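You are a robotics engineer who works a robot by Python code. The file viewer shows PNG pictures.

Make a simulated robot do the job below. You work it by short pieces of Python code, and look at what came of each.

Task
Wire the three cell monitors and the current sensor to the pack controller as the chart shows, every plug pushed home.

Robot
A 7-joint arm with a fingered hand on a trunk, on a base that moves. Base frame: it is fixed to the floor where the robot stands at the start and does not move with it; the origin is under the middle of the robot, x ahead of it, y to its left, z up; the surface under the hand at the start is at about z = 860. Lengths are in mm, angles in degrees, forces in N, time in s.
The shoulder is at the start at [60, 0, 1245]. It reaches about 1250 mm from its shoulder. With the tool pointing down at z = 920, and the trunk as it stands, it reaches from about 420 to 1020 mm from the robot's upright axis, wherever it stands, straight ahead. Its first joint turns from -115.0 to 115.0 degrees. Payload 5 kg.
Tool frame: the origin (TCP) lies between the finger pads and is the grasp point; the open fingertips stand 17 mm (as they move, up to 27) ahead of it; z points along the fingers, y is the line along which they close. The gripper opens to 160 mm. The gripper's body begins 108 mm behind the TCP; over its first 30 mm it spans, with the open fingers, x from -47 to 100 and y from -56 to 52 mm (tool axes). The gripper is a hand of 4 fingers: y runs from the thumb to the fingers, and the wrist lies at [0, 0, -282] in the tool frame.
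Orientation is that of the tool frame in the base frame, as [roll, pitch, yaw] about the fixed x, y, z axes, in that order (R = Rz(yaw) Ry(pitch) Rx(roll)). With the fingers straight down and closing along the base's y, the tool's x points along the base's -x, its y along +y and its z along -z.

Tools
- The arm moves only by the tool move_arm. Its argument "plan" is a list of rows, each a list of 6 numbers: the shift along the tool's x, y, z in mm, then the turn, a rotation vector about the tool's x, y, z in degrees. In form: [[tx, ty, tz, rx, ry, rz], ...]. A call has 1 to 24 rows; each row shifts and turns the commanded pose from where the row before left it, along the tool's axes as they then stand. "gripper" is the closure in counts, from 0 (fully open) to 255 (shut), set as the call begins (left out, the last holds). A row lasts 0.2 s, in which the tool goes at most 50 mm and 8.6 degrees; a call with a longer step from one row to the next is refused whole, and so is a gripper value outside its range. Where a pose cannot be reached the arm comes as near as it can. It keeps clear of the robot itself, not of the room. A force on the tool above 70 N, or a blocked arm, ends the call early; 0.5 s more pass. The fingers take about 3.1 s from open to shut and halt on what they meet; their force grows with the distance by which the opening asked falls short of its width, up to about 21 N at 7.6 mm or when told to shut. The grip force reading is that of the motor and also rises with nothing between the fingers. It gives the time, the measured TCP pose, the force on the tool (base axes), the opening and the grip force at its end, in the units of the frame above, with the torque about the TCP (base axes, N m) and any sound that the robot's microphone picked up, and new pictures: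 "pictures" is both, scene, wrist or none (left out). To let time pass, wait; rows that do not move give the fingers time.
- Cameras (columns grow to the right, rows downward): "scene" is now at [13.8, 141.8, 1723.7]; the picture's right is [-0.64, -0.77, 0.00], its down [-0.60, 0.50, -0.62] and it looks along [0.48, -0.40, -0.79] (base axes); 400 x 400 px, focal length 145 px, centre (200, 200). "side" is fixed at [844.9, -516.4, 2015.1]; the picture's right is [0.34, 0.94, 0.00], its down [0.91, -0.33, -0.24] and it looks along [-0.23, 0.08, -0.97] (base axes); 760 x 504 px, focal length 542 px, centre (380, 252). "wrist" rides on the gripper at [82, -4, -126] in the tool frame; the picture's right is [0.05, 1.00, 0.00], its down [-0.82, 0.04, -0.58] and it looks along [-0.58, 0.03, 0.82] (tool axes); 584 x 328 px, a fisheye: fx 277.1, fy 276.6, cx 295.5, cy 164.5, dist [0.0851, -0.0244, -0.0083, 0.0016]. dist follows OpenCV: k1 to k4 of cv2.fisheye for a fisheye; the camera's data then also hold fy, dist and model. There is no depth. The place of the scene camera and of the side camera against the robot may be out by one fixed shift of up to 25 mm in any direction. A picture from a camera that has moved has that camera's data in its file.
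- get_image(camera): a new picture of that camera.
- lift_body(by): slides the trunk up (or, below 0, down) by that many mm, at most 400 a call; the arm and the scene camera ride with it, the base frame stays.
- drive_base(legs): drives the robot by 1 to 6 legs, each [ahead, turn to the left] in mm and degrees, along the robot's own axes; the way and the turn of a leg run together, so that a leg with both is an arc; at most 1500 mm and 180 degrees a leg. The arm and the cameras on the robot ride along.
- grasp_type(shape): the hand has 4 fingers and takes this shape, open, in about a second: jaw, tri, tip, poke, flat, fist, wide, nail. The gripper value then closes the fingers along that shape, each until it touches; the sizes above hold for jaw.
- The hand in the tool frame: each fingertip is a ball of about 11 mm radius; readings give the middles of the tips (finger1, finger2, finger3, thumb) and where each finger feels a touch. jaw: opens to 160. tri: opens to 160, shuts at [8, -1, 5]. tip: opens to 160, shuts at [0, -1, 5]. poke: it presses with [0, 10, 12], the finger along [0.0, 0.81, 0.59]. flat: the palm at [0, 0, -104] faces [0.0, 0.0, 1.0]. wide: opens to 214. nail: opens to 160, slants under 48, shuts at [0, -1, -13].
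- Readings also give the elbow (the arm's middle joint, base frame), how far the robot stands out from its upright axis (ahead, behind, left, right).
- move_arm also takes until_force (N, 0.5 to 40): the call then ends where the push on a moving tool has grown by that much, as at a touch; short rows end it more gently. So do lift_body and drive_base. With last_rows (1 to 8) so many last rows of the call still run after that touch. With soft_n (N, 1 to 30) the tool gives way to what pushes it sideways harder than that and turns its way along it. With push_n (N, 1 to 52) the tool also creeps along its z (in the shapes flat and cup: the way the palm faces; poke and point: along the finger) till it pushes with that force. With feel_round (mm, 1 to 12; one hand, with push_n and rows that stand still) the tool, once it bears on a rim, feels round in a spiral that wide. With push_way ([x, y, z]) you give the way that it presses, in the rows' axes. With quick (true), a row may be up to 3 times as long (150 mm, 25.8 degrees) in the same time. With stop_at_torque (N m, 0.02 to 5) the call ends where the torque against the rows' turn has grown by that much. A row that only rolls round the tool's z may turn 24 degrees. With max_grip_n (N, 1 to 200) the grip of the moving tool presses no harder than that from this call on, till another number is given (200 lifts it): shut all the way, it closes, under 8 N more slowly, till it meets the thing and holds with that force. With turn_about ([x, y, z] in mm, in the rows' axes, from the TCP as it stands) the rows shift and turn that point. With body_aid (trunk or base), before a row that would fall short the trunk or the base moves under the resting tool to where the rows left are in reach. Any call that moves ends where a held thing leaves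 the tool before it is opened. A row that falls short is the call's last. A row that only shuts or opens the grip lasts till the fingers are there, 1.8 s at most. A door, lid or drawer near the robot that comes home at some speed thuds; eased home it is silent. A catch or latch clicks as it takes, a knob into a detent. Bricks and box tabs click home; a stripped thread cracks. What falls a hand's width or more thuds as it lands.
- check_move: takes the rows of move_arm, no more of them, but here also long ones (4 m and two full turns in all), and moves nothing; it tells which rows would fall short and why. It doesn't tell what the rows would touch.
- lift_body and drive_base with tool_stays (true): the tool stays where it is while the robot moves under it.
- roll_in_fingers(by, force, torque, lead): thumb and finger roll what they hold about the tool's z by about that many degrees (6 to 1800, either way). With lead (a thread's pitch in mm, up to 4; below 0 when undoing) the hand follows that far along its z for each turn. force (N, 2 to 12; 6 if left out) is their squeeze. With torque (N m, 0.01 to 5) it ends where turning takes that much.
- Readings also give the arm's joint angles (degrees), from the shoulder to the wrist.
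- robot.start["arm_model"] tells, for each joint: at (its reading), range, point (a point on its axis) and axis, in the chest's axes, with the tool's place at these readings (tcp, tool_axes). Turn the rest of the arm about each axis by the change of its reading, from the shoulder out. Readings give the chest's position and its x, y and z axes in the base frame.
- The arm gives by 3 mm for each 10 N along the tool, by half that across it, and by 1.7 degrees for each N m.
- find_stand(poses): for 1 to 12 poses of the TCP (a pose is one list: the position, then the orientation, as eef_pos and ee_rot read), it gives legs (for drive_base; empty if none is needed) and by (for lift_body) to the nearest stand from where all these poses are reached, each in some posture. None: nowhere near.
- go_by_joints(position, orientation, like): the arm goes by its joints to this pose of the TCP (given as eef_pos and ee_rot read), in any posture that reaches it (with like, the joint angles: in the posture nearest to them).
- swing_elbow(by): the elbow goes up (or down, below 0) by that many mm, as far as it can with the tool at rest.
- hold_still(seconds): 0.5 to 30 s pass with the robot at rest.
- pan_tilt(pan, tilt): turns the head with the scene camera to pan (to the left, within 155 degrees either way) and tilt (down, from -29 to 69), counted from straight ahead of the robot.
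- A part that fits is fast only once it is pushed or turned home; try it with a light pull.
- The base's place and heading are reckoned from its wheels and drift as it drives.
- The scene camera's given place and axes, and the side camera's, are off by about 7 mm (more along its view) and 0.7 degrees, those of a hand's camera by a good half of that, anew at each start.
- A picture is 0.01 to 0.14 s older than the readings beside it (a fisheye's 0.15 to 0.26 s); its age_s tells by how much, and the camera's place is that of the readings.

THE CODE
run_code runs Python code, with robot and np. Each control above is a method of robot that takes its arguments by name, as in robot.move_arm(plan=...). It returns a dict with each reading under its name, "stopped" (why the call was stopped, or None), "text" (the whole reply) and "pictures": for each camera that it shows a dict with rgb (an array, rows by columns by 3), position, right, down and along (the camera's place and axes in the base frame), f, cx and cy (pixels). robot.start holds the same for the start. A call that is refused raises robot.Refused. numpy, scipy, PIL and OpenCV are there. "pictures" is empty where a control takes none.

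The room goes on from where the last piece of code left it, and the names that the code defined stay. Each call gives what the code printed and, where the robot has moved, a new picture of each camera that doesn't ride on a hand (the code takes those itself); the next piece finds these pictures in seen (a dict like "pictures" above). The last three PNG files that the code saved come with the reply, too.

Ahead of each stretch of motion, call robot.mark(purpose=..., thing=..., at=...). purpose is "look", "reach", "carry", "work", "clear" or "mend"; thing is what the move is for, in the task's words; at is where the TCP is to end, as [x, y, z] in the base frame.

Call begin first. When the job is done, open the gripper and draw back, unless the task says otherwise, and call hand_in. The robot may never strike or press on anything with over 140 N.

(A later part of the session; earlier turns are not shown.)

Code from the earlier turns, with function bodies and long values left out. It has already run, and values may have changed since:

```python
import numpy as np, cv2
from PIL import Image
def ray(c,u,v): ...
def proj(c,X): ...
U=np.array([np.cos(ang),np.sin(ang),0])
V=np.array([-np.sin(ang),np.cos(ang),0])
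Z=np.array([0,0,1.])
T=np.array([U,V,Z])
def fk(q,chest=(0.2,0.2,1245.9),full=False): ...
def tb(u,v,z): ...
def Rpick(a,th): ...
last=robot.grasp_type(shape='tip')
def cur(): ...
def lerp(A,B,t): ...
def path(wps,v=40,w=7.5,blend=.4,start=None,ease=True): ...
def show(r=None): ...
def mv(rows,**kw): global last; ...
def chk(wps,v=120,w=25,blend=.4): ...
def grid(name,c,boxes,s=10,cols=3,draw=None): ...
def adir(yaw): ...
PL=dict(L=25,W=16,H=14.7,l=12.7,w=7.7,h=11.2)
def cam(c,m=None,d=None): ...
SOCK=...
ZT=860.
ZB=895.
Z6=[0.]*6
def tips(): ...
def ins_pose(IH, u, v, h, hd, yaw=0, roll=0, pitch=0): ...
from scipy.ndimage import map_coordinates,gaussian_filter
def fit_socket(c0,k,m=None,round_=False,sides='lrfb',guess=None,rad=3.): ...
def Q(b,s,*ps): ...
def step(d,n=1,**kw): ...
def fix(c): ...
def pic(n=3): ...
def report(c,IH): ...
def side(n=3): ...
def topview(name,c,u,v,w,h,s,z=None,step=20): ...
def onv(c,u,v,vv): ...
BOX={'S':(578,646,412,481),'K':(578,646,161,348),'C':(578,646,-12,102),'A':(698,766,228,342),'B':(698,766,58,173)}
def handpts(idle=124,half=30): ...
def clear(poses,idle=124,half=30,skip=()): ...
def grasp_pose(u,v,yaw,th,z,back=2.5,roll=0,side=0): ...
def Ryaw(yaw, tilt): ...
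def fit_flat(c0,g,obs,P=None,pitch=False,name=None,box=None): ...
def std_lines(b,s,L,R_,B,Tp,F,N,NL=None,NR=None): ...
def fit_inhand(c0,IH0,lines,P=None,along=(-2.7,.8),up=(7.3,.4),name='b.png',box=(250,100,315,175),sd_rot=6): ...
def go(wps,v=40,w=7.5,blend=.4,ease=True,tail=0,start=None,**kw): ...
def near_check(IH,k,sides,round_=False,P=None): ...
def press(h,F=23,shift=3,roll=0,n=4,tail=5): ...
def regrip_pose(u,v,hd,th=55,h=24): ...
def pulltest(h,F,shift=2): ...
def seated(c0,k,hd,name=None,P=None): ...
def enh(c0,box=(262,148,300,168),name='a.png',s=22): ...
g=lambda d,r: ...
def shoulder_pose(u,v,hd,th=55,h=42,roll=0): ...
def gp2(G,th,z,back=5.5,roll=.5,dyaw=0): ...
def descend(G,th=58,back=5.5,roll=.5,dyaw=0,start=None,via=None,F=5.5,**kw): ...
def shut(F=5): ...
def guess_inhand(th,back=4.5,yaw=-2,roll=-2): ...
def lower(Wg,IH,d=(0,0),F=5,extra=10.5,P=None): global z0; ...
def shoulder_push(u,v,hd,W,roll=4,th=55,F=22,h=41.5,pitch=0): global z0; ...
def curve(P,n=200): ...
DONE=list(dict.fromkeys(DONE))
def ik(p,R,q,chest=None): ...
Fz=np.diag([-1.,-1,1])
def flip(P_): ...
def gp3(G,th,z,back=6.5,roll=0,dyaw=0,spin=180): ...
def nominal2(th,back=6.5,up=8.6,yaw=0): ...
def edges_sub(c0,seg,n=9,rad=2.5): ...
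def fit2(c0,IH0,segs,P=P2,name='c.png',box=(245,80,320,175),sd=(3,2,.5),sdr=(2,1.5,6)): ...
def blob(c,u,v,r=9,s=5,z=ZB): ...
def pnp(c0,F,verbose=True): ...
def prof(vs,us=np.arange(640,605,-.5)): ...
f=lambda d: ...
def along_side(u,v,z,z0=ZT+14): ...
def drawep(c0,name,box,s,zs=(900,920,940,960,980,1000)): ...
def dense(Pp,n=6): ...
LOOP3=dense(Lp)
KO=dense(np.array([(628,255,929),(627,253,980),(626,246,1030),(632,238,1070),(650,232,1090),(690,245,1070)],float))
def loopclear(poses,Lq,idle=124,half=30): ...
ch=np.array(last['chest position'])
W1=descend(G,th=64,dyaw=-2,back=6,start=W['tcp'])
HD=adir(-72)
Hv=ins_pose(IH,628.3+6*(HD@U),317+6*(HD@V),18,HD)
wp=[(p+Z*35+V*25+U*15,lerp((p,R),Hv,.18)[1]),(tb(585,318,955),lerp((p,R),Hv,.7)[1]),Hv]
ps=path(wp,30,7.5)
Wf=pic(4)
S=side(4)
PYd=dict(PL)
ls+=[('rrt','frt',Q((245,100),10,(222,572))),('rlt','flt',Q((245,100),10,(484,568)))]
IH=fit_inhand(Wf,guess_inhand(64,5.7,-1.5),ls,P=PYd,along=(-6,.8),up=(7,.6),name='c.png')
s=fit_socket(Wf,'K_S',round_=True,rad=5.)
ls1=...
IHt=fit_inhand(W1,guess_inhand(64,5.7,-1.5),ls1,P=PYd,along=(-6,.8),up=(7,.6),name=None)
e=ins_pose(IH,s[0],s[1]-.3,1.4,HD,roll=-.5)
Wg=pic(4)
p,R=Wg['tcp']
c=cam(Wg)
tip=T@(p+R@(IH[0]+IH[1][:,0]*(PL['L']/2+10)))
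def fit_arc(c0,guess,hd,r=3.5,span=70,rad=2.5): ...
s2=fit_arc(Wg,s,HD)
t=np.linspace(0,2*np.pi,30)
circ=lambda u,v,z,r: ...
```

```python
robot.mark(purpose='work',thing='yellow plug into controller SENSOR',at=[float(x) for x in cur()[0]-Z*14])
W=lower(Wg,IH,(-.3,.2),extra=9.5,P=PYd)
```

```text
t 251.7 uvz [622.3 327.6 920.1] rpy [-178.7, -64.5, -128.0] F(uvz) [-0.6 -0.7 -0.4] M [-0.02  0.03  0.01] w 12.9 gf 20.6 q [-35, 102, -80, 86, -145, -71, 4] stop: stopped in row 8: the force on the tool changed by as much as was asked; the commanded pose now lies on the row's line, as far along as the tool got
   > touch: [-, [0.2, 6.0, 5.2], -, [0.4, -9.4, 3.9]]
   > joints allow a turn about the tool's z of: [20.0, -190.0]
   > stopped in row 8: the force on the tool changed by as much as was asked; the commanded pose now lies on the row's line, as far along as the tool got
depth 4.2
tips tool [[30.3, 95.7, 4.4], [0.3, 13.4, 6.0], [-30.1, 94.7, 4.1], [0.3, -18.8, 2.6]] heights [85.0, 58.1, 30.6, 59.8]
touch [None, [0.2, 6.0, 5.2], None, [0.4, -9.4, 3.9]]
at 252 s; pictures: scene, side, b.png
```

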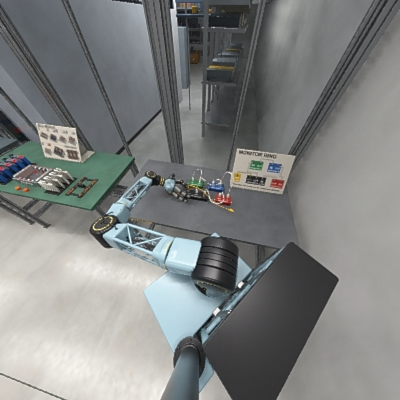

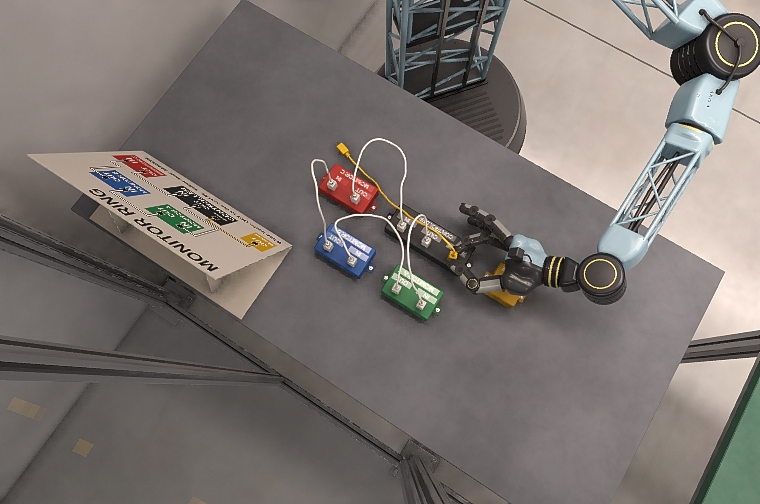

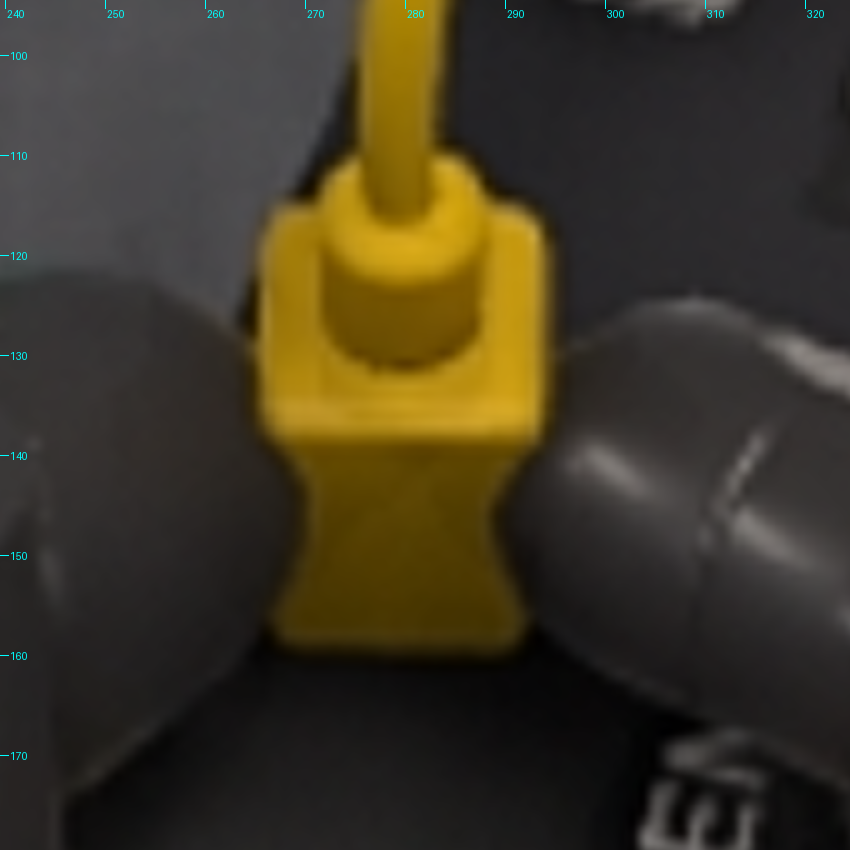

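```python
press(HD,F=24,shift=3,roll=-1.5,n=4,tail=4)
W=pic(2);grid('b.png',W,[(240,95,325,180)],s=10)
```

```text
t 253.5 uvz [621.6 326.  907.6] rpy [-173.9, -65.5, -132.3] F(uvz) [-4.2  1.4 21.7] M [-0.13 -0.15 -0.04] w 13.2 gf 21.3 q [-35, 104, -80, 85, -144, -70, 6] stop: None
   > mean force: [0.01, 3.77, 15.51]
   > touch: [-, [-0.1, 5.8, 3.6], -, [-1.9, -13.1, 8.2]]
   > joints allow a turn about the tool's z of: [10.0, -190.0]
   > heard: snap
tips tool [[30.4, 94.9, 4.6], [0.1, 11.8, 5.1], [-30.5, 94.2, 5.1], [-0.6, -18.2, 3.7]] heights [69.6, 45.5, 14.0, 46.7]
touch [None, [-0.1, 5.8, 3.6], None, [-1.9, -13.1, 8.2]]
depth 16.7
at 254 s; pictures: scene, side, b.png
```

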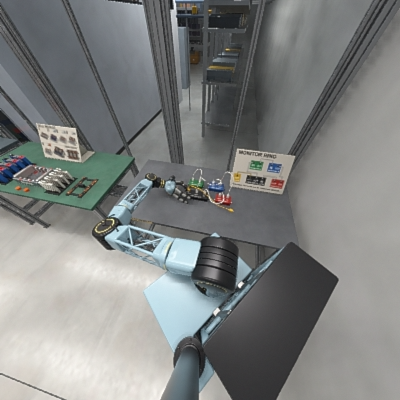

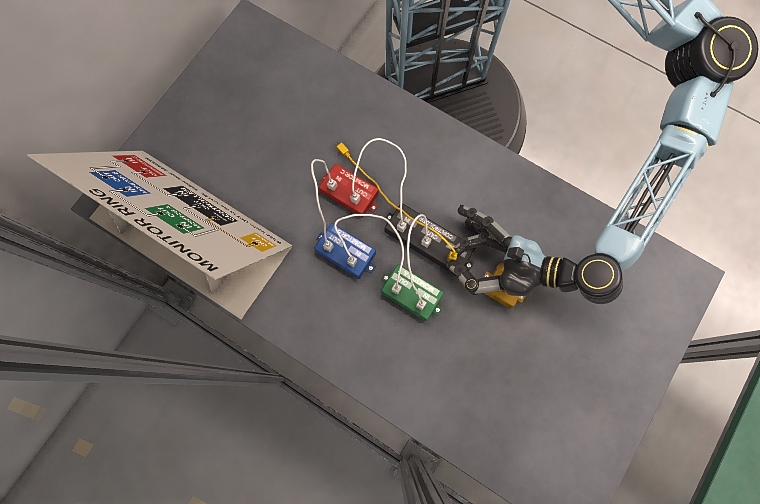

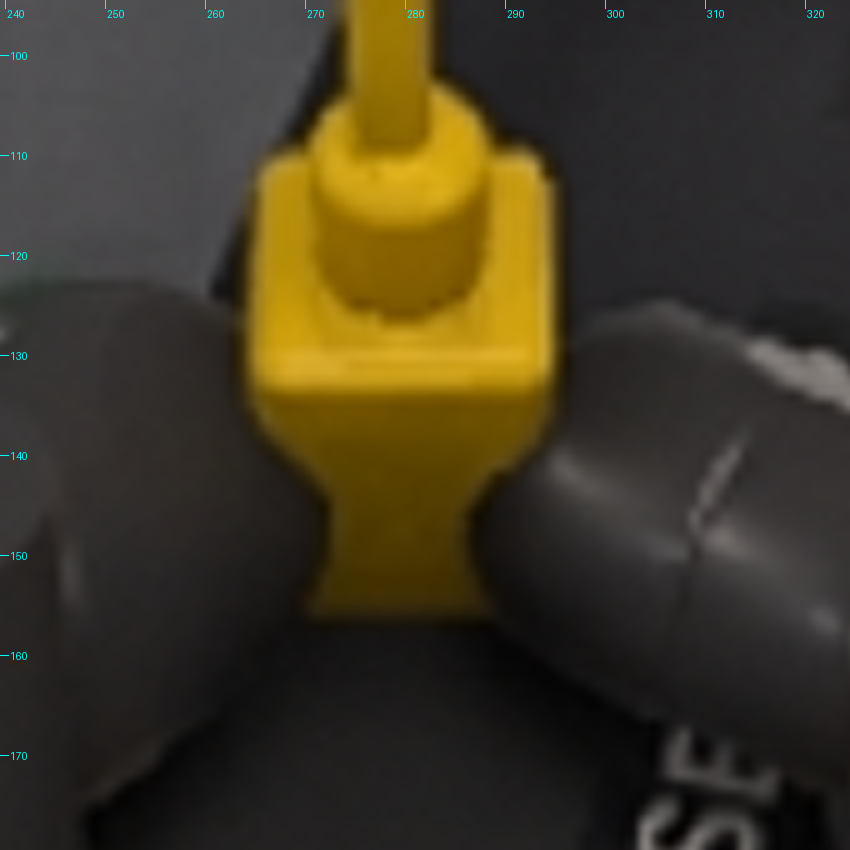

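```python
za=cur()[0][2];step(Z*9.3-HD*1.5,4,tail=2);print('rose',round(cur()[0][2]-za,1))
W=pic(2);grid('b.png',W,[(240,95,325,180)],s=8)
```

```text
t 255.2 uvz [622.1 324.4 909. ] rpy [-174.9, -65.1, -131.3] F(uvz) [-1.   1.2  0.3] M [0.04 0.03 0.01] w 13.3 gf 9.8 q [-35, 104, -80, 85, -144, -70, 6] stop: None
   > mean force: [-0.65, 1.12, 0.83]
   > touch: [-, [0.3, 6.3, 4.7], -, [-0.1, -9.4, 2.8]]
   > joints allow a turn about the tool's z of: [20.0, -190.0]
rose 1.4
at 255 s; pictures: scene, side, b.png
```

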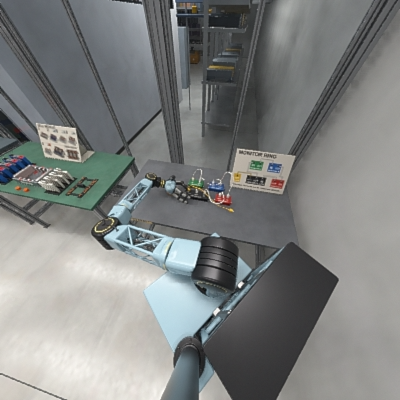

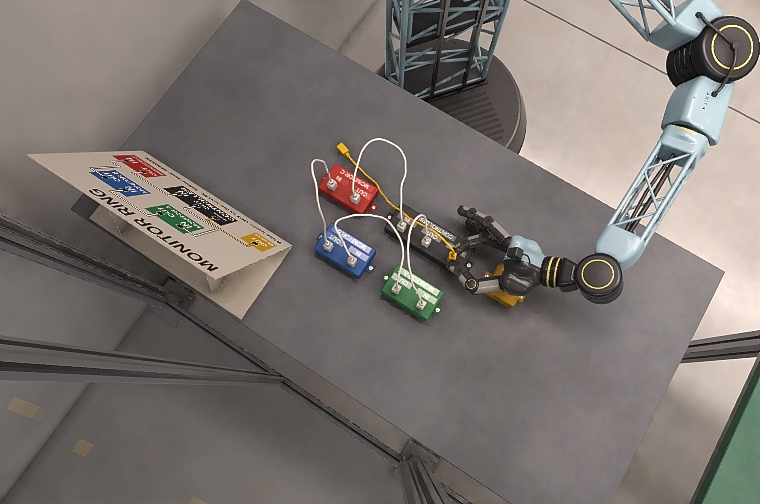

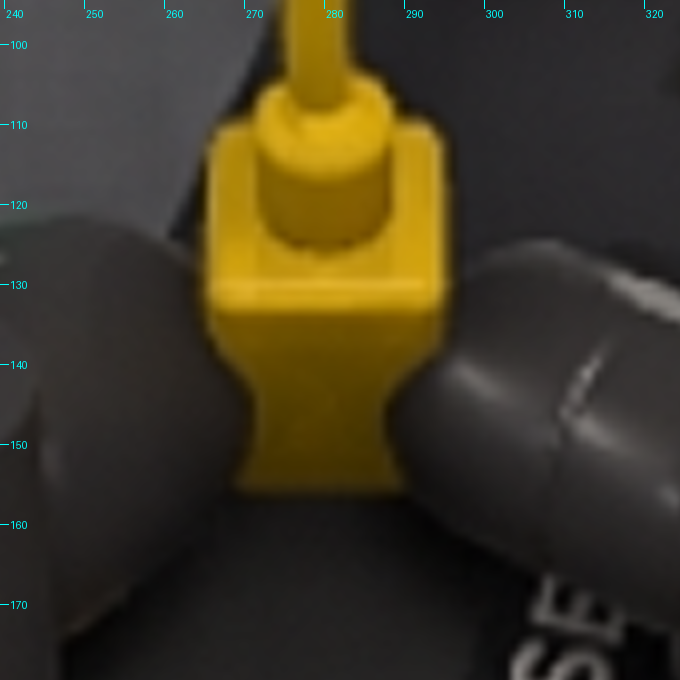

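```python
za=cur()[0][2];step(Z*2.6,2,tail=2);print('rose',round(cur()[0][2]-za,1))
W=pic(2);grid('b.png',W,[(240,95,325,180)],s=8)
```

```text
t 256.4 uvz [620.5 324.4 909.6] rpy [-175.1, -65.0, -131.3] F(uvz) [-1.2  0.1 -4.9] M [ 0.05  0.05 -0.01] w 12.5 gf 21.9 q [-35, 104, -80, 85, -144, -70, 6] stop: None
   > mean force: [-0.2, 1.22, -5.42]
   > touch: [-, [0.3, 6.1, 5.0], -, [0.0, -10.3, 2.3]]
   > joints allow a turn about the tool's z of: [20.0, -190.0]
rose 0.6
at 256 s; pictures: scene, side, b.png
```

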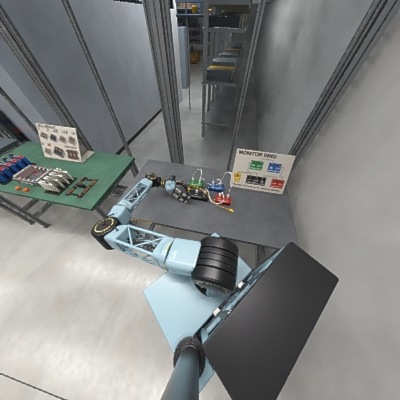

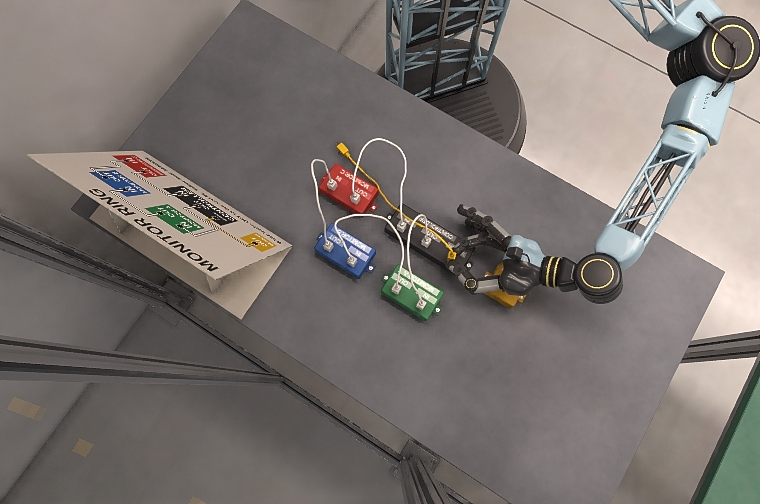

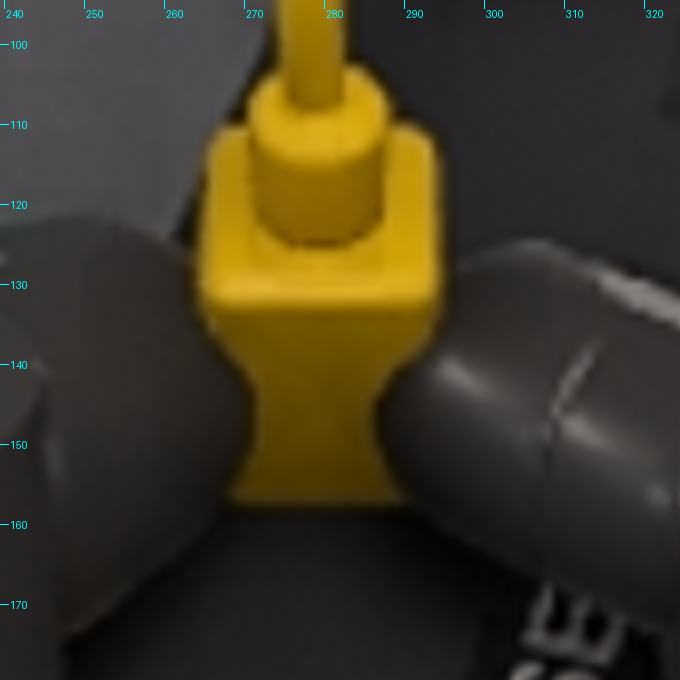

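```python
DONE.append('K_S');SOCK['K_S']=(628.3,317.)
p,R=cur()
robot.mark(purpose='clear',thing='yellow plug in controller SENSOR',at=[float(x) for x in p-HD*60+Z*45])
mv([Z6],gripper=210);show()
W=pic(3);Image.fromarray(W['rgb']).resize((1168,656),Image.LANCZOS).save('a.png')
S=side(6);topview('c.png',S,545,0,200,160,6,z=ZT+14,step=10)
topview('b.png',S,570,170,640,360,2,z=ZT+14,step=20)
```

```text
t 258.9 uvz [620.5 324.6 909.6] rpy [-174.9, -65.1, -131.4] F(uvz) [-0.8  0.6 -0.4] M [-0.01 -0.01 -0.02] w 28.2 gf 0.1 q [-35, 104, -80, 85, -144, -70, 6] stop: None
   > mean force: [-0.15, 0.11, -0.34]
   > joints allow a turn about the tool's z of: [20.0, -190.0]
at 259 s; pictures: scene, side, a.png, c.png, b.png
```

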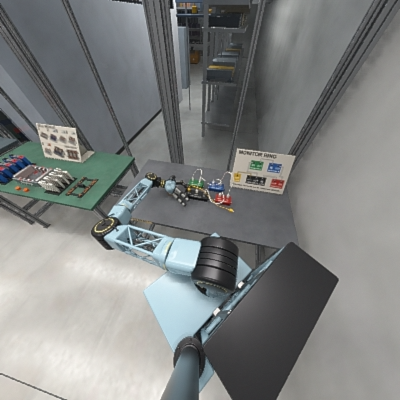

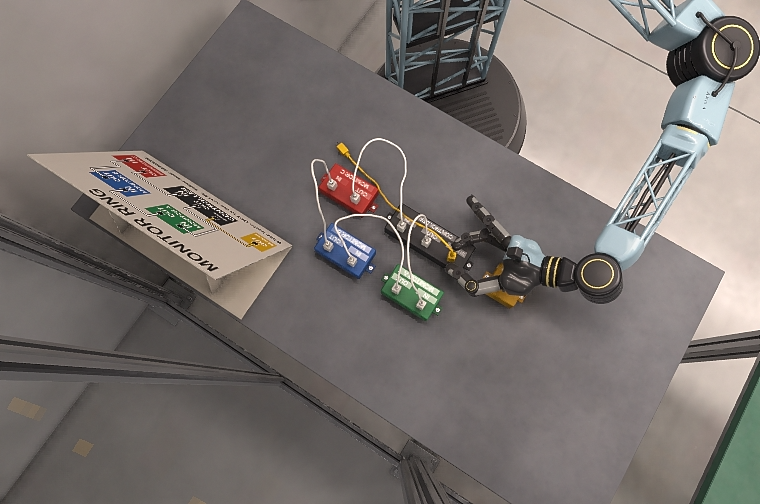

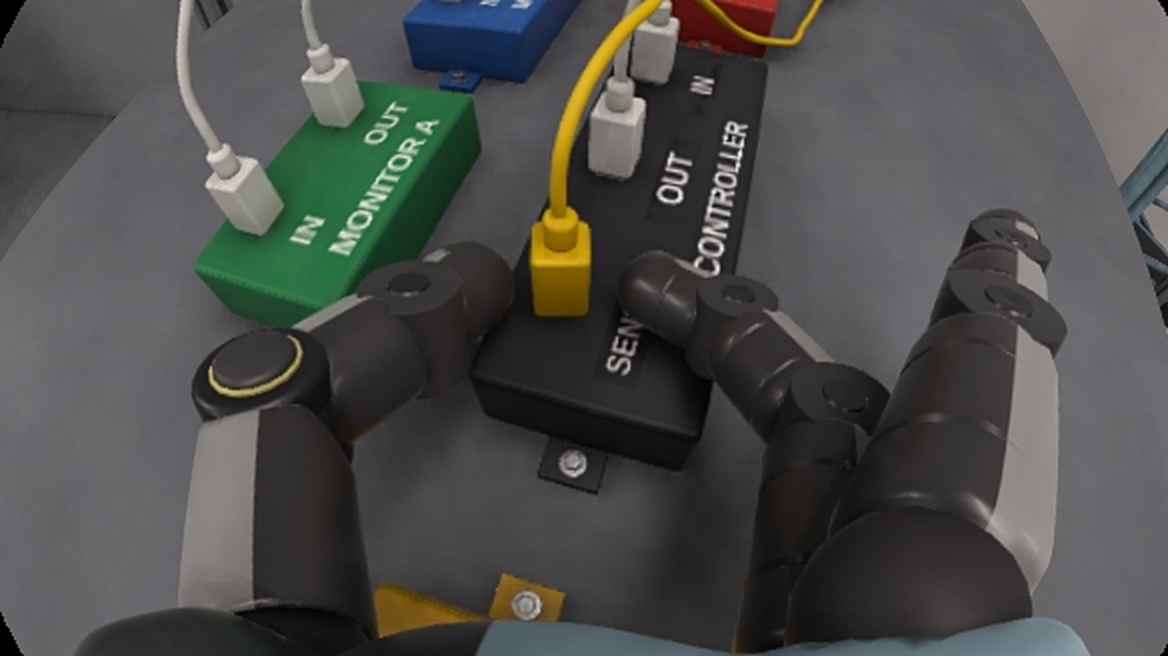

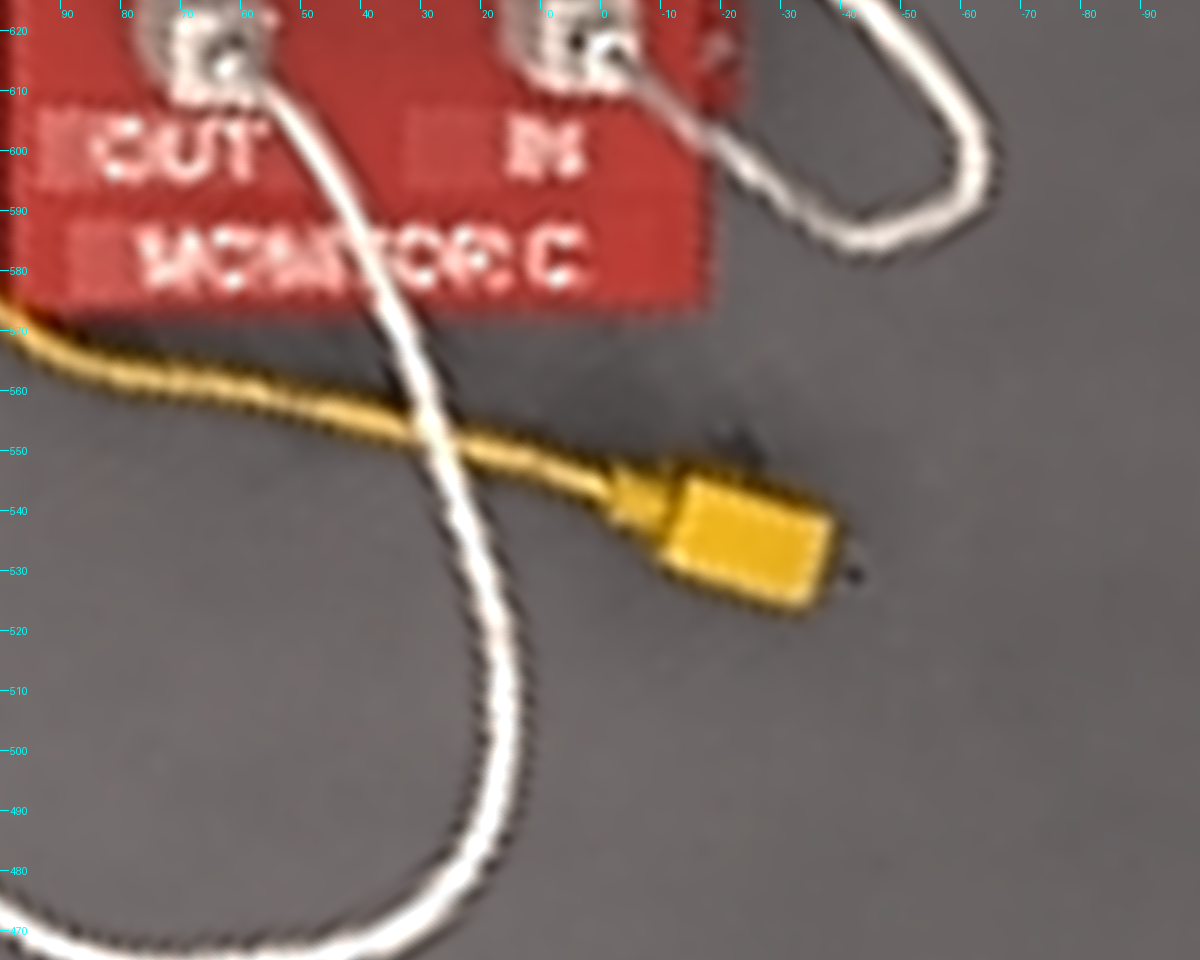

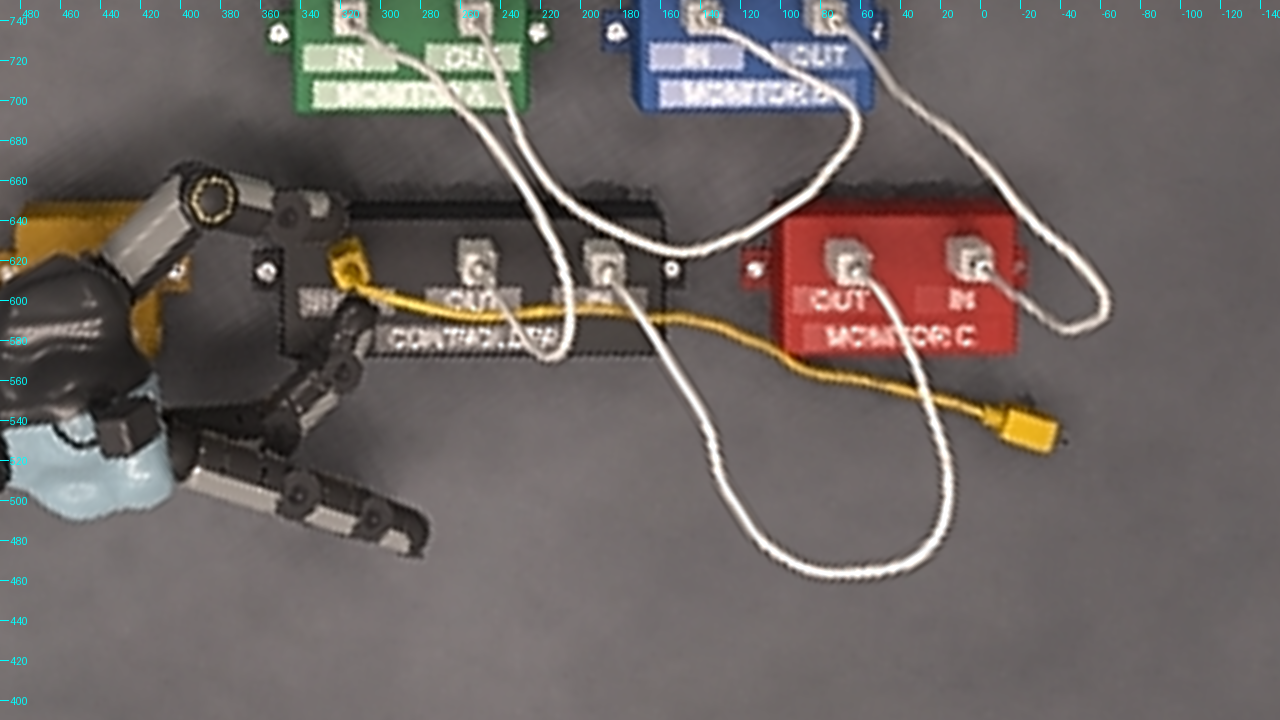

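```python
c=cam(W);p,R=W['tcp']
def onx(u,v,x):
    d=R.T@ray(c,u,v);o=R.T@(c['position']-p);return (o+d*(x-o[0])/d[0]).round(1)
for nm,q,x in [('dist joint',(204,142),13),('dist joint outer edge',(180,145),13),('ring',(128,181),15),('ring outer',(97,193),15),('ring front',(135,163),15),('link outer',(165,152),10),('prox outer',(92,300),14),('tip front',(235,121),0)]:print(nm,onx(*q,x))
print(W['tips'])
def thumbpts(half):
    d=half-28;P=[]
    ch_=[((0,-half,4),13),((0,-half+2,8),11),((0,-half-10+.15*d,-5),13.5),((0,-68-.55*d,-52),15),((0,-48,-108),15)]
    ch_=[ch_[1],ch_[0]]+ch_[2:]
    for (a,ra),(b,rb) in zip(ch_[:-1],ch_[1:]):
        for t in np.linspace(0,1,7):P.append(list(np.array(a)*(1-t)+np.array(b)*t)+[ra*(1-t)+rb*t])
    return np.array(P)
Hn=thumbpts(28)
segs=[]
for h in Hn[::2]:
    X=p+R@h[:3];d=X-c['position'];d/=np.linalg.norm(d);e1=np.cross(d,R[:,0]);e1/=np.linalg.norm(e1);e2=np.cross(d,e1)
    segs.append((proj(c,np.array([X+h[3]*(np.cos(a)*e1+np.sin(a)*e2) for a in np.linspace(0,2*np.pi,30)])),(0,255,0)))
grid('a.png',W,[(70,100,290,328)],s=4,draw=segs)
segs=[]
for h in Hn[::2]:
    X=p+R@h[:3];segs.append((proj(S,np.array([X+h[3]*(np.cos(a)*U+np.sin(a)*V) for a in np.linspace(0,2*np.pi,30)])),(0,255,0)))
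grid('b.png',S,[(435,240,535,310)],s=10,draw=segs)
```

```text
dist joint [ 13.  -37.8 -18.8]
dist joint outer edge [ 13.  -48.8 -22.2]
ring [ 15.  -60.1 -53.1]
ring outer [ 15.  -70.2 -61.4]
ring front [ 15.  -62.9 -41. ]
link outer [ 10.  -56.5 -24.1]
prox outer [  14.   -49.2 -102.8]
tip front [  0.  -32.5  30.3]
[[ 2.950e+01  1.181e+02 -9.700e+00]
 [ 5.000e-01  2.400e+01  6.600e+00]
 [-3.030e+01  1.247e+02 -1.530e+01]
 [ 1.000e-01 -2.790e+01  4.500e+00]]
at 259 s; pictures: a.png, b.png
```

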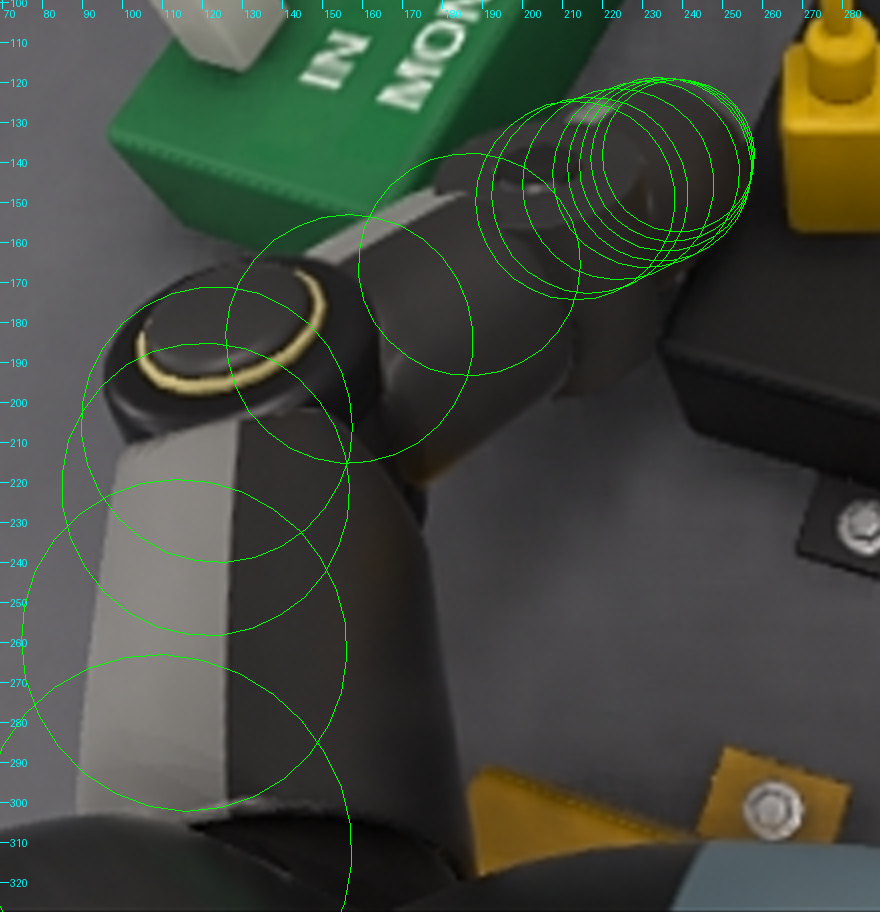

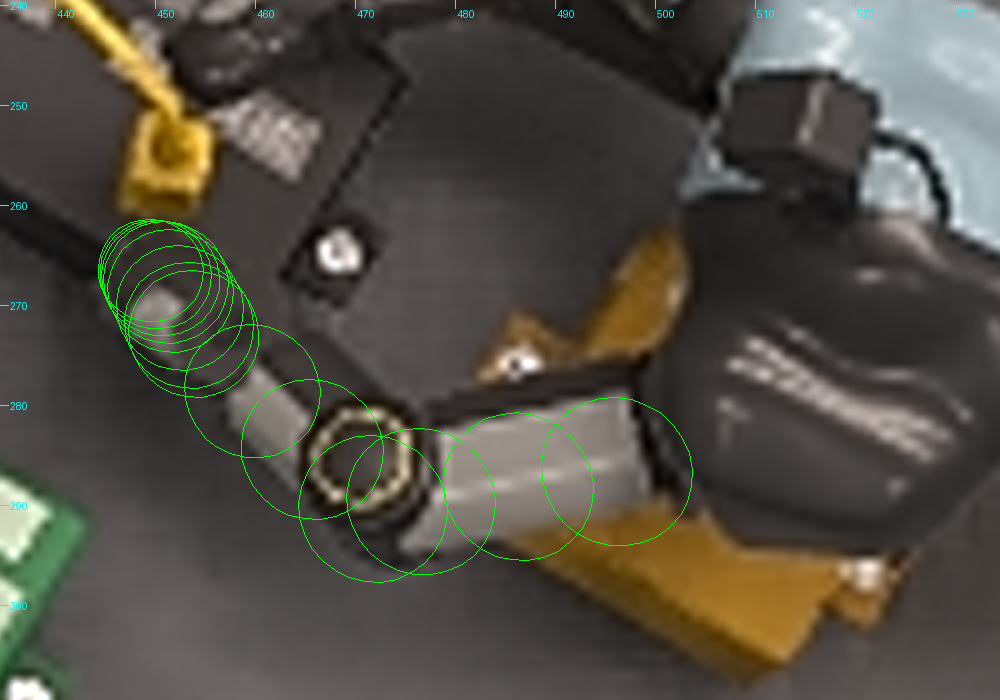

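```python
def handpts(idle=124,half=30):
    P=[]
    def chain(pp,r,n=6):
        pp=np.array(pp,float)
        for a,b in zip(pp[:-1],pp[1:]):
            for t in np.linspace(0,1,n):P.append(list(a+(b-a)*t)+[r])
    iz=-13.5 if idle>110 else 5;d=half-28
    for x in(-30,30):chain([(x,idle,iz),(x,(idle+95)/2-14,-45),(x,45,-108)],12)
    chain([(0,half-4,6),(0,half+12,-15),(0,half+32,-52),(0,45,-108)],11.5)
    chain([(0,-half,8),(0,-half,4),(0,-38-.85*d,-19)],12.5)
    for x in(-4,4):chain([(x,-38-.85*d,-19),(x,-61-.55*d,-52),(x,-38,-108)],13)
    for x in(-35,0,35):
        for y in(-43,0,40):chain([(x,y,-120),(x,y,-170)],13,3)
    chain([(85,0,-126),(85,0,-145)],17,2)
    chain([(0,0,-200),(0,0,-300)],50,3)
    return np.array(P)
G=(534.7,-24.3,-105.7)
CI=dense(np.array([(628.8,15,929),(628,10,980),(626,2,1030),(630,5,1075)],float))
for th in (57,61,64):
    for dy in (0,-5):
        e=gp3(G,th,877,6,0,dy);print(th,dy,'loop',loopclear([e],LOOP3,124,26),'Cin cable',loopclear([e],CI,124,26),end=' ');clear([e],124,26)
for th in (57,61,64):
    IHx=nominal2(th,6,5.5)
    for hy in (0,-20,-45):
        print(th,hy,end=' ');clear([ins_pose(IHx,627.7,445.5,-12.6,adir(hy))],95,19)
```

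```text
57 0 loop (-9, 0, [-35.0, -43.0, -120.0]) Cin cable (16, 0, [-4.0, -56.0, -63.0]) clearance: {'C': (-10, 0, [-4.0, -36.0, -19.0]), 'C_IN': (7, 0, [-4.0, -60.0, -52.0]), 'C_OUT': (25, 0, [-35.0, -43.0, -120.0]), 'table': (2, 0, [0.0, -26.0, 8.0])}
57 -5 loop (-12, 0, [-35.0, -43.0, -120.0]) Cin cable (15, 0, [-4.0, -51.0, -74.0]) clearance: {'C': (-8, 0, [-4.0, -36.0, -19.0]), 'C_IN': (8, 0, [-4.0, -56.0, -63.0]), 'C_OUT': (24, 0, [-35.0, -43.0, -120.0]), 'table': (2, 0, [0.0, -26.0, 8.0])}
61 0 loop (-10, 0, [-35.0, -43.0, -120.0]) Cin cable (17, 0, [-4.0, -56.0, -63.0]) clearance: {'C': (-9, 0, [-4.0, -36.0, -19.0]), 'C_IN': (9, 0, [-4.0, -60.0, -52.0]), 'C_OUT': (33, 0, [-35.0, -43.0, -120.0]), 'table': (2, 0, [0.0, -26.0, 8.0])}
61 -5 loop (-6, 0, [-35.0, -43.0, -120.0]) Cin cable (17, 0, [-4.0, -51.0, -74.0]) clearance: {'C': (-7, 0, [-4.0, -36.0, -19.0]), 'C_IN': (11, 0, [-4.0, -56.0, -63.0]), 'C_OUT': (32, 0, [-35.0, -43.0, -120.0]), 'table': (2, 0, [0.0, -26.0, 8.0])}
64 0 loop (-10, 0, [-30.0, 55.0, -95.0]) Cin cable (19, 0, [-4.0, -56.0, -63.0]) clearance: {'C': (-8, 0, [-4.0, -36.0, -19.0]), 'C_IN': (11, 0, [-4.0, -60.0, -52.0]), 'C_OUT': (39, 0, [-35.0, -43.0, -120.0]), 'table': (2, 0, [0.0, -26.0, 8.0])}
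64 -5 loop (-5, 0, [-30.0, 55.0, -95.0]) Cin cable (19, 0, [0.0, -43.0, -120.0]) clearance: {'C': (-6, 0, [-4.0, -36.0, -19.0]), 'C_IN': (14, 0, [-4.0, -56.0, -63.0]), 'C_OUT': (38, 0, [-35.0, -43.0, -120.0]), 'table': (2, 0, [0.0, -26.0, 8.0])}
57 0 clearance: {'S': (5, 0, [0.0, -19.0, 8.0]), 'table': (16, 0, [30.0, 95.0, 5.0])}
57 -20 clearance: {'S': (5, 0, [0.0, -19.0, 8.0]), 'table': (16, 0, [30.0, 95.0, 5.0])}
57 -45 clearance: {'S': (5, 0, [0.0, -19.0, 8.0]), 'table': (16, 0, [30.0, 95.0, 5.0])}
61 0 clearance: {'S': (5, 0, [0.0, -19.0, 8.0]), 'table': (15, 0, [30.0, 95.0, 5.0])}
61 -20 clearance: {'S': (5, 0, [0.0, -19.0, 8.0]), 'table': (15, 0, [30.0, 95.0, 5.0])}
61 -45 clearance: {'S': (5, 0, [0.0, -19.0, 8.0]), 'table': (15, 0, [30.0, 95.0, 5.0])}
64 0 clearance: {'S': (5, 0, [0.0, -19.0, 8.0]), 'table': (14, 0, [30.0, 95.0, 5.0])}
64 -20 clearance: {'S': (5, 0, [0.0, -19.0, 8.0]), 'table': (14, 0, [30.0, 95.0, 5.0])}
64 -45 clearance: {'S': (5, 0, [0.0, -19.0, 8.0]), 'table': (14, 0, [30.0, 95.0, 5.0])}
at 259 s; pictures: none, as the robot has not moved
```

```python
BOX['C']=(578.6,646,-12.3,102)
for th in (60,63):
    for dy in (-12,-16,-20):
        for bk in (4,5.5):
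            e=gp3(G,th,875.5,bk,0,dy);print(th,dy,bk,'loop',loopclear([e],LOOP3,124,26.5),end=' ');clear([e],124,26.5)
p,R=cur()
pk=gp3(G,62,877,5,0,-18);Hh=gp3(G,68,925,-8,0,-18)
w1=(p-HD*45+Z*25-U*5,R)
w2=(tb(470,345,1000),lerp((p,R),Hh,.35)[1]);w3=(tb(400,130,1010),lerp((p,R),Hh,.8)[1]);w4=(tb(450,-50,975),Hh[1])
wp=[w1,w2,w3,w4,Hh];ps=path(wp,40,7.5);chk(wp);clear(ps,124,28);print(len(ps),loopclear(ps,LOOP3,124,28))
q=last['joint angles']
for i,P_ in enumerate(ps):
    q,e=ik(*P_,q)
    if i%3==2:print('   ',q,e,(T@fk(q,ch,True)[2][3]).round())
```

```text
60 -12 4 loop (-9, 0, [0.0, 48.0, -97.0]) clearance: {'C': (-1, 0, [-4.0, -37.0, -19.0]), 'C_IN': (14, 0, [-4.0, -51.0, -74.0]), 'C_OUT': (32, 0, [-35.0, -43.0, -120.0]), 'table': (1, 0, [0.0, -26.0, 8.0])}
60 -12 5.5 loop (-8, 0, [0.0, 48.0, -97.0]) clearance: {'C': (-3, 0, [-4.0, -37.0, -19.0]), 'C_IN': (13, 0, [-4.0, -56.0, -63.0]), 'C_OUT': (31, 0, [-35.0, -43.0, -120.0]), 'table': (1, 0, [0.0, -26.0, 8.0])}
60 -16 4 loop (-8, 0, [0.0, 50.0, -86.0]) clearance: {'C': (1, 0, [-4.0, -37.0, -19.0]), 'C_IN': (16, 0, [-4.0, -51.0, -74.0]), 'C_OUT': (35, 0, [-35.0, -43.0, -120.0]), 'table': (1, 0, [0.0, -26.0, 8.0])}
60 -16 5.5 loop (-8, 0, [0.0, 50.0, -86.0]) clearance: {'C': (0, 0, [-4.0, -37.0, -19.0]), 'C_IN': (15, 0, [-4.0, -51.0, -74.0]), 'C_OUT': (34, 0, [-35.0, -43.0, -120.0]), 'table': (1, 0, [0.0, -26.0, 8.0])}
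60 -20 4 loop (-12, 0, [-35.0, 0.0, -120.0]) clearance: {'C': (4, 0, [-4.0, -37.0, -19.0]), 'C_IN': (19, 0, [-4.0, -51.0, -74.0]), 'C_OUT': (37, 0, [-35.0, 0.0, -120.0]), 'table': (1, 0, [0.0, -26.0, 8.0])}
60 -20 5.5 loop (-11, 0, [-35.0, 0.0, -120.0]) clearance: {'C': (2, 0, [-4.0, -37.0, -19.0]), 'C_IN': (18, 0, [-4.0, -51.0, -74.0]), 'C_OUT': (37, 0, [-35.0, 0.0, -120.0]), 'table': (1, 0, [0.0, -26.0, 8.0])}
63 -12 4 loop (-6, 0, [0.0, 48.0, -97.0]) clearance: {'C': (0, 0, [-4.0, -37.0, -19.0]), 'C_IN': (18, 0, [-4.0, -56.0, -63.0]), 'C_OUT': (39, 0, [-35.0, -43.0, -120.0]), 'table': (1, 0, [0.0, -26.0, 8.0])}
63 -12 5.5 loop (-7, 0, [0.0, 48.0, -97.0]) clearance: {'C': (-2, 0, [-4.0, -37.0, -19.0]), 'C_IN': (16, 0, [-4.0, -56.0, -63.0]), 'C_OUT': (38, 0, [-35.0, -43.0, -120.0]), 'table': (1, 0, [0.0, -26.0, 8.0])}
63 -16 4 loop (-8, 0, [-35.0, 0.0, -120.0]) clearance: {'C': (2, 0, [-4.0, -37.0, -19.0]), 'C_IN': (20, 0, [-4.0, -51.0, -74.0]), 'C_OUT': (42, 0, [-35.0, -43.0, -120.0]), 'table': (1, 0, [0.0, -26.0, 8.0])}
63 -16 5.5 loop (-9, 0, [0.0, 50.0, -86.0]) clearance: {'C': (1, 0, [-4.0, -37.0, -19.0]), 'C_IN': (19, 0, [-4.0, -51.0, -74.0]), 'C_OUT': (41, 0, [-35.0, -43.0, -120.0]), 'table': (1, 0, [0.0, -26.0, 8.0])}
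63 -20 4 loop (-10, 0, [-35.0, 0.0, -120.0]) clearance: {'C': (5, 0, [-4.0, -37.0, -19.0]), 'C_IN': (23, 0, [-4.0, -51.0, -74.0]), 'C_OUT': (43, 0, [-35.0, 0.0, -120.0]), 'table': (1, 0, [0.0, -26.0, 8.0])}
63 -20 5.5 loop (-10, 0, [-35.0, 0.0, -120.0]) clearance: {'C': (3, 0, [-4.0, -37.0, -19.0]), 'C_IN': (22, 0, [-4.0, -51.0, -74.0]), 'C_OUT': (43, 0, [-35.0, 0.0, -120.0]), 'table': (1, 0, [0.0, -26.0, 8.0])}
6 rows: every row is in reach
clearance: {'S': (31, 0, [-35.0, 0.0, -120.0]), 'K': (10, 0, [0.0, 24.0, 6.0]), 'C': (39, 17, [0.0, -28.0, 8.0]), 'K_S': (5, 0, [0.0, -28.0, 8.0]), 'table': (21, 0, [-30.0, 124.0, -14.0])}
18 (5, 17, [-30.0, 85.0, -58.0])
    [ -41.   98.  -81.   90. -143.  -77.    7.] 0.0 [  48.  543. 1173.]
    [ -46.   89.  -82.  108. -136.  -78.    7.] 0.0 [   4.  548. 1252.]
    [ -43.   83.  -83.  125. -129.  -72.   -1.] 0.0 [  31.  546. 1305.]
    [ -29.   78.  -83.  134. -121.  -65.  -14.] 0.0 [ 150.  526. 1348.]
    [ -10.   76.  -80.  132. -115.  -61.  -26.] 0.0 [ 298.  460. 1363.]
    [  -3.   80.  -76.  120. -113.  -63.  -21.] 0.0 [ 350.  431. 1326.]
at 259 s; pictures: scene, side
```

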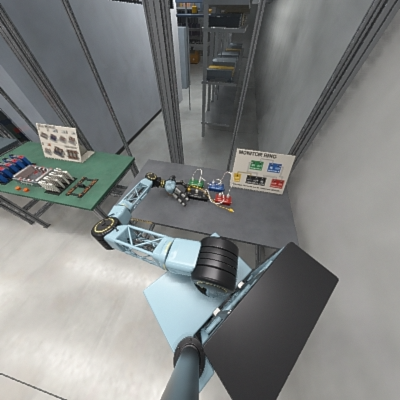

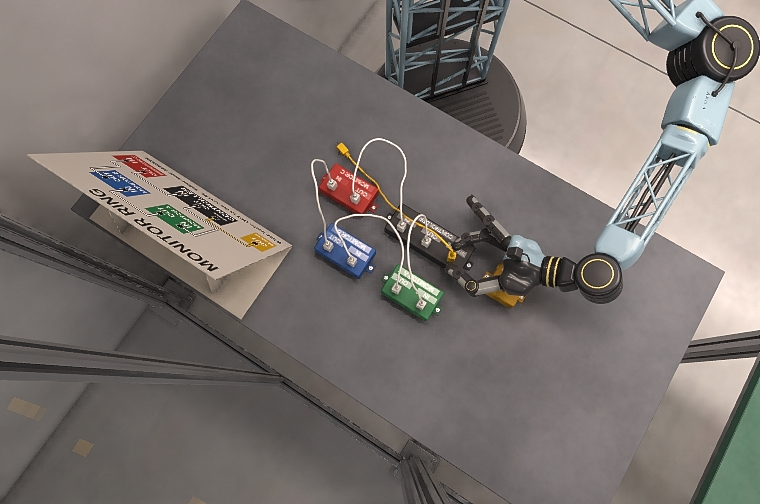

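```python
p,R=cur()
YC=dense(np.array([(628,317,929),(625,312,955),(618,285,972),(615,230,960),(612,180,935),(595,120,895),(565,85,865),(545,0,865)],float))
pk=gp3(G,62,877,4.5,0,-18);Hh=gp3(G,67,922,-6,0,-18)
w1=(p-HD*45+Z*28-U*4,R)
w2=(tb(505,340,1005),lerp((p,R),Hh,.3)[1]);w3=(tb(475,110,1020),lerp((p,R),Hh,.8)[1]);w4=(tb(505,-55,1000),Hh[1])
wp=[w1,w2,w3,w4,Hh];ps=path(wp,40,7.5);chk(wp);clear(ps[1:],124,28);print(len(ps),'loop',loopclear(ps,LOOP3,124,28),'KO',loopclear(ps,KO,124,28),'Y',loopclear(ps[1:],YC,124,28),'CI',loopclear(ps,CI,124,28))
IHx=nominal2(62,5,5.5)
Hs=ins_pose(IHx,622,445.5,30,adir(-10))
c1=(pk[0]+Z*22-U*40-V*15,pk[1]);c2=(tb(420,0,925),lerp(pk,Hs,.25)[1]);c3=(tb(420,200,940),lerp(pk,Hs,.55)[1]);c4=(tb(500,400,955),lerp(pk,Hs,.9)[1])
wc=[c1,c2,c3,c4,Hs]
chk(wp+[pk]+wc+[ins_pose(IHx,627.7,445.5,-12.6,adir(-10))])
pc=path(wc,35,7.5,start=pk);clear(pc,95,19);print(len(pc),[loopclear([x],LOOP3,95,19)[0] for x in pc]);print([round((T@a)[0]) for a,b in pc]);print([round(np.hypot(*((T@a)[:2]-[628,317]))) for a,b in pc])
```

```text
6 rows: every row is in reach
clearance: {'K': (34, 0, [0.0, 24.0, 6.0]), 'C': (36, 15, [0.0, -28.0, 8.0]), 'K_S': (25, 0, [0.0, -28.0, 8.0]), 'table': (44, 0, [-30.0, 124.0, -14.0])}
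17 loop (1, 16, [-30.0, 85.0, -58.0]) KO (64, 7, [-4.0, -61.0, -52.0]) Y (30, 0, [0.0, -28.0, 8.0]) CI (2, 16, [-35.0, -43.0, -120.0])
12 rows: would fall short: row 8, 9, 10 (row 8: joint 4 at its end (1 is at the shoulder); short by 36.0 mm and 7.0 degrees; another posture of the arm reaches the last pose; with body_aid the robot looks for a place from which the rows are in reach)
clearance: {'S': (41, 18, [30.0, 95.0, 5.0]), 'C': (17, 0, [-4.0, -35.0, -26.0]), 'C_IN': (37, 0, [-4.0, -52.0, -63.0]), 'table': (-1, 0, [-30.0, 95.0, 5.0])}
21 [-2, 8, 35, 55, 64, 55, 50, 49, 55, 66, 82, 98, 116, 136, 157, 178, 197, 209, 208, 207, 208]
[522, 492, 468, 447, 432, 423, 420, 420, 420, 423, 429, 438, 448, 461, 474, 489, 509, 535, 565, 597, 612]
[356, 370, 373, 375, 367, 347, 322, 297, 274, 251, 228, 206, 185, 168, 155, 146, 141, 135, 127, 128, 132]
at 259 s; pictures: scene, side
```

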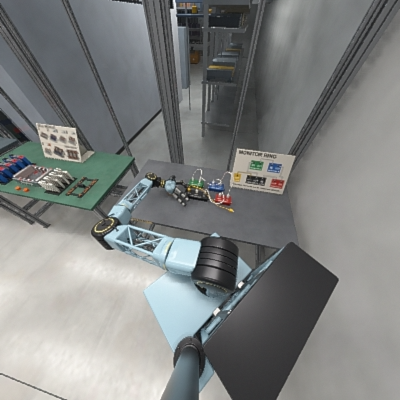

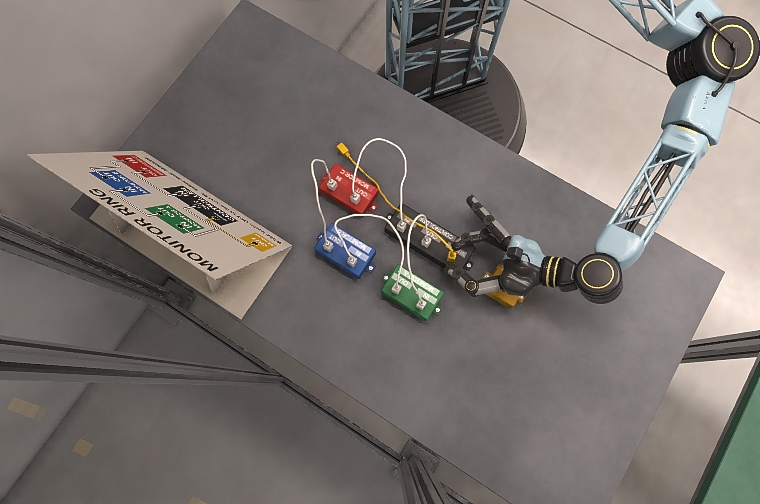

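```python
RT2=lambda yaw,th:Rpick(adir(yaw),th)@Fz
def carryY(pk,Hs):
    return [(pk[0]+Z*20-U*22,RT2(-127,70)),(tb(462,10,908),RT2(-150,88)),(tb(440,90,912),RT2(-175,92)),(tb(440,280,925),RT2(-185,108)),(tb(520,425,955),RT2(-190,140)),Hs]
wc=carryY(pk,Hs)
chk(wp+[pk]+wc+[ins_pose(IHx,627.7,445.5,-12.6,adir(-10))])
pc=path(wc,35,7.5,start=pk);clear(pc[1:],95,19);print(len(pc),[loopclear([x],LOOP3,95,19)[0] for x in pc]);print([round((T@a)[0]) for a,b in pc]);print([round(np.hypot(*((T@a)[:2]-[628,317]))) for a,b in pc])
print('pin height',[round((T@(a+B@(IHx[0]+IHx[1][:,0]*23)))[2]-ZT) for a,B in pc])
```

```text
12 rows: every row is in reach
clearance: {'C': (34, 0, [-4.0, -30.0, -19.0]), 'table': (14, 0, [-30.0, 95.0, 5.0])}
22 [-1, -4, 5, 15, 23, 30, 34, 39, 38, 41, 51, 68, 89, 112, 136, 158, 180, 202, 218, 216, 210, 208]
[527, 510, 496, 483, 470, 460, 452, 446, 442, 440, 440, 440, 442, 448, 458, 472, 489, 507, 531, 562, 596, 612]
[349, 351, 351, 349, 346, 338, 324, 307, 283, 259, 237, 218, 201, 185, 170, 157, 148, 145, 142, 136, 131, 132]
pin height [19, 26, 27, 27, 26, 27, 27, 28, 29, 31, 32, 33, 35, 38, 42, 46, 52, 58, 62, 65, 66, 66]
at 259 s; pictures: scene, side
```

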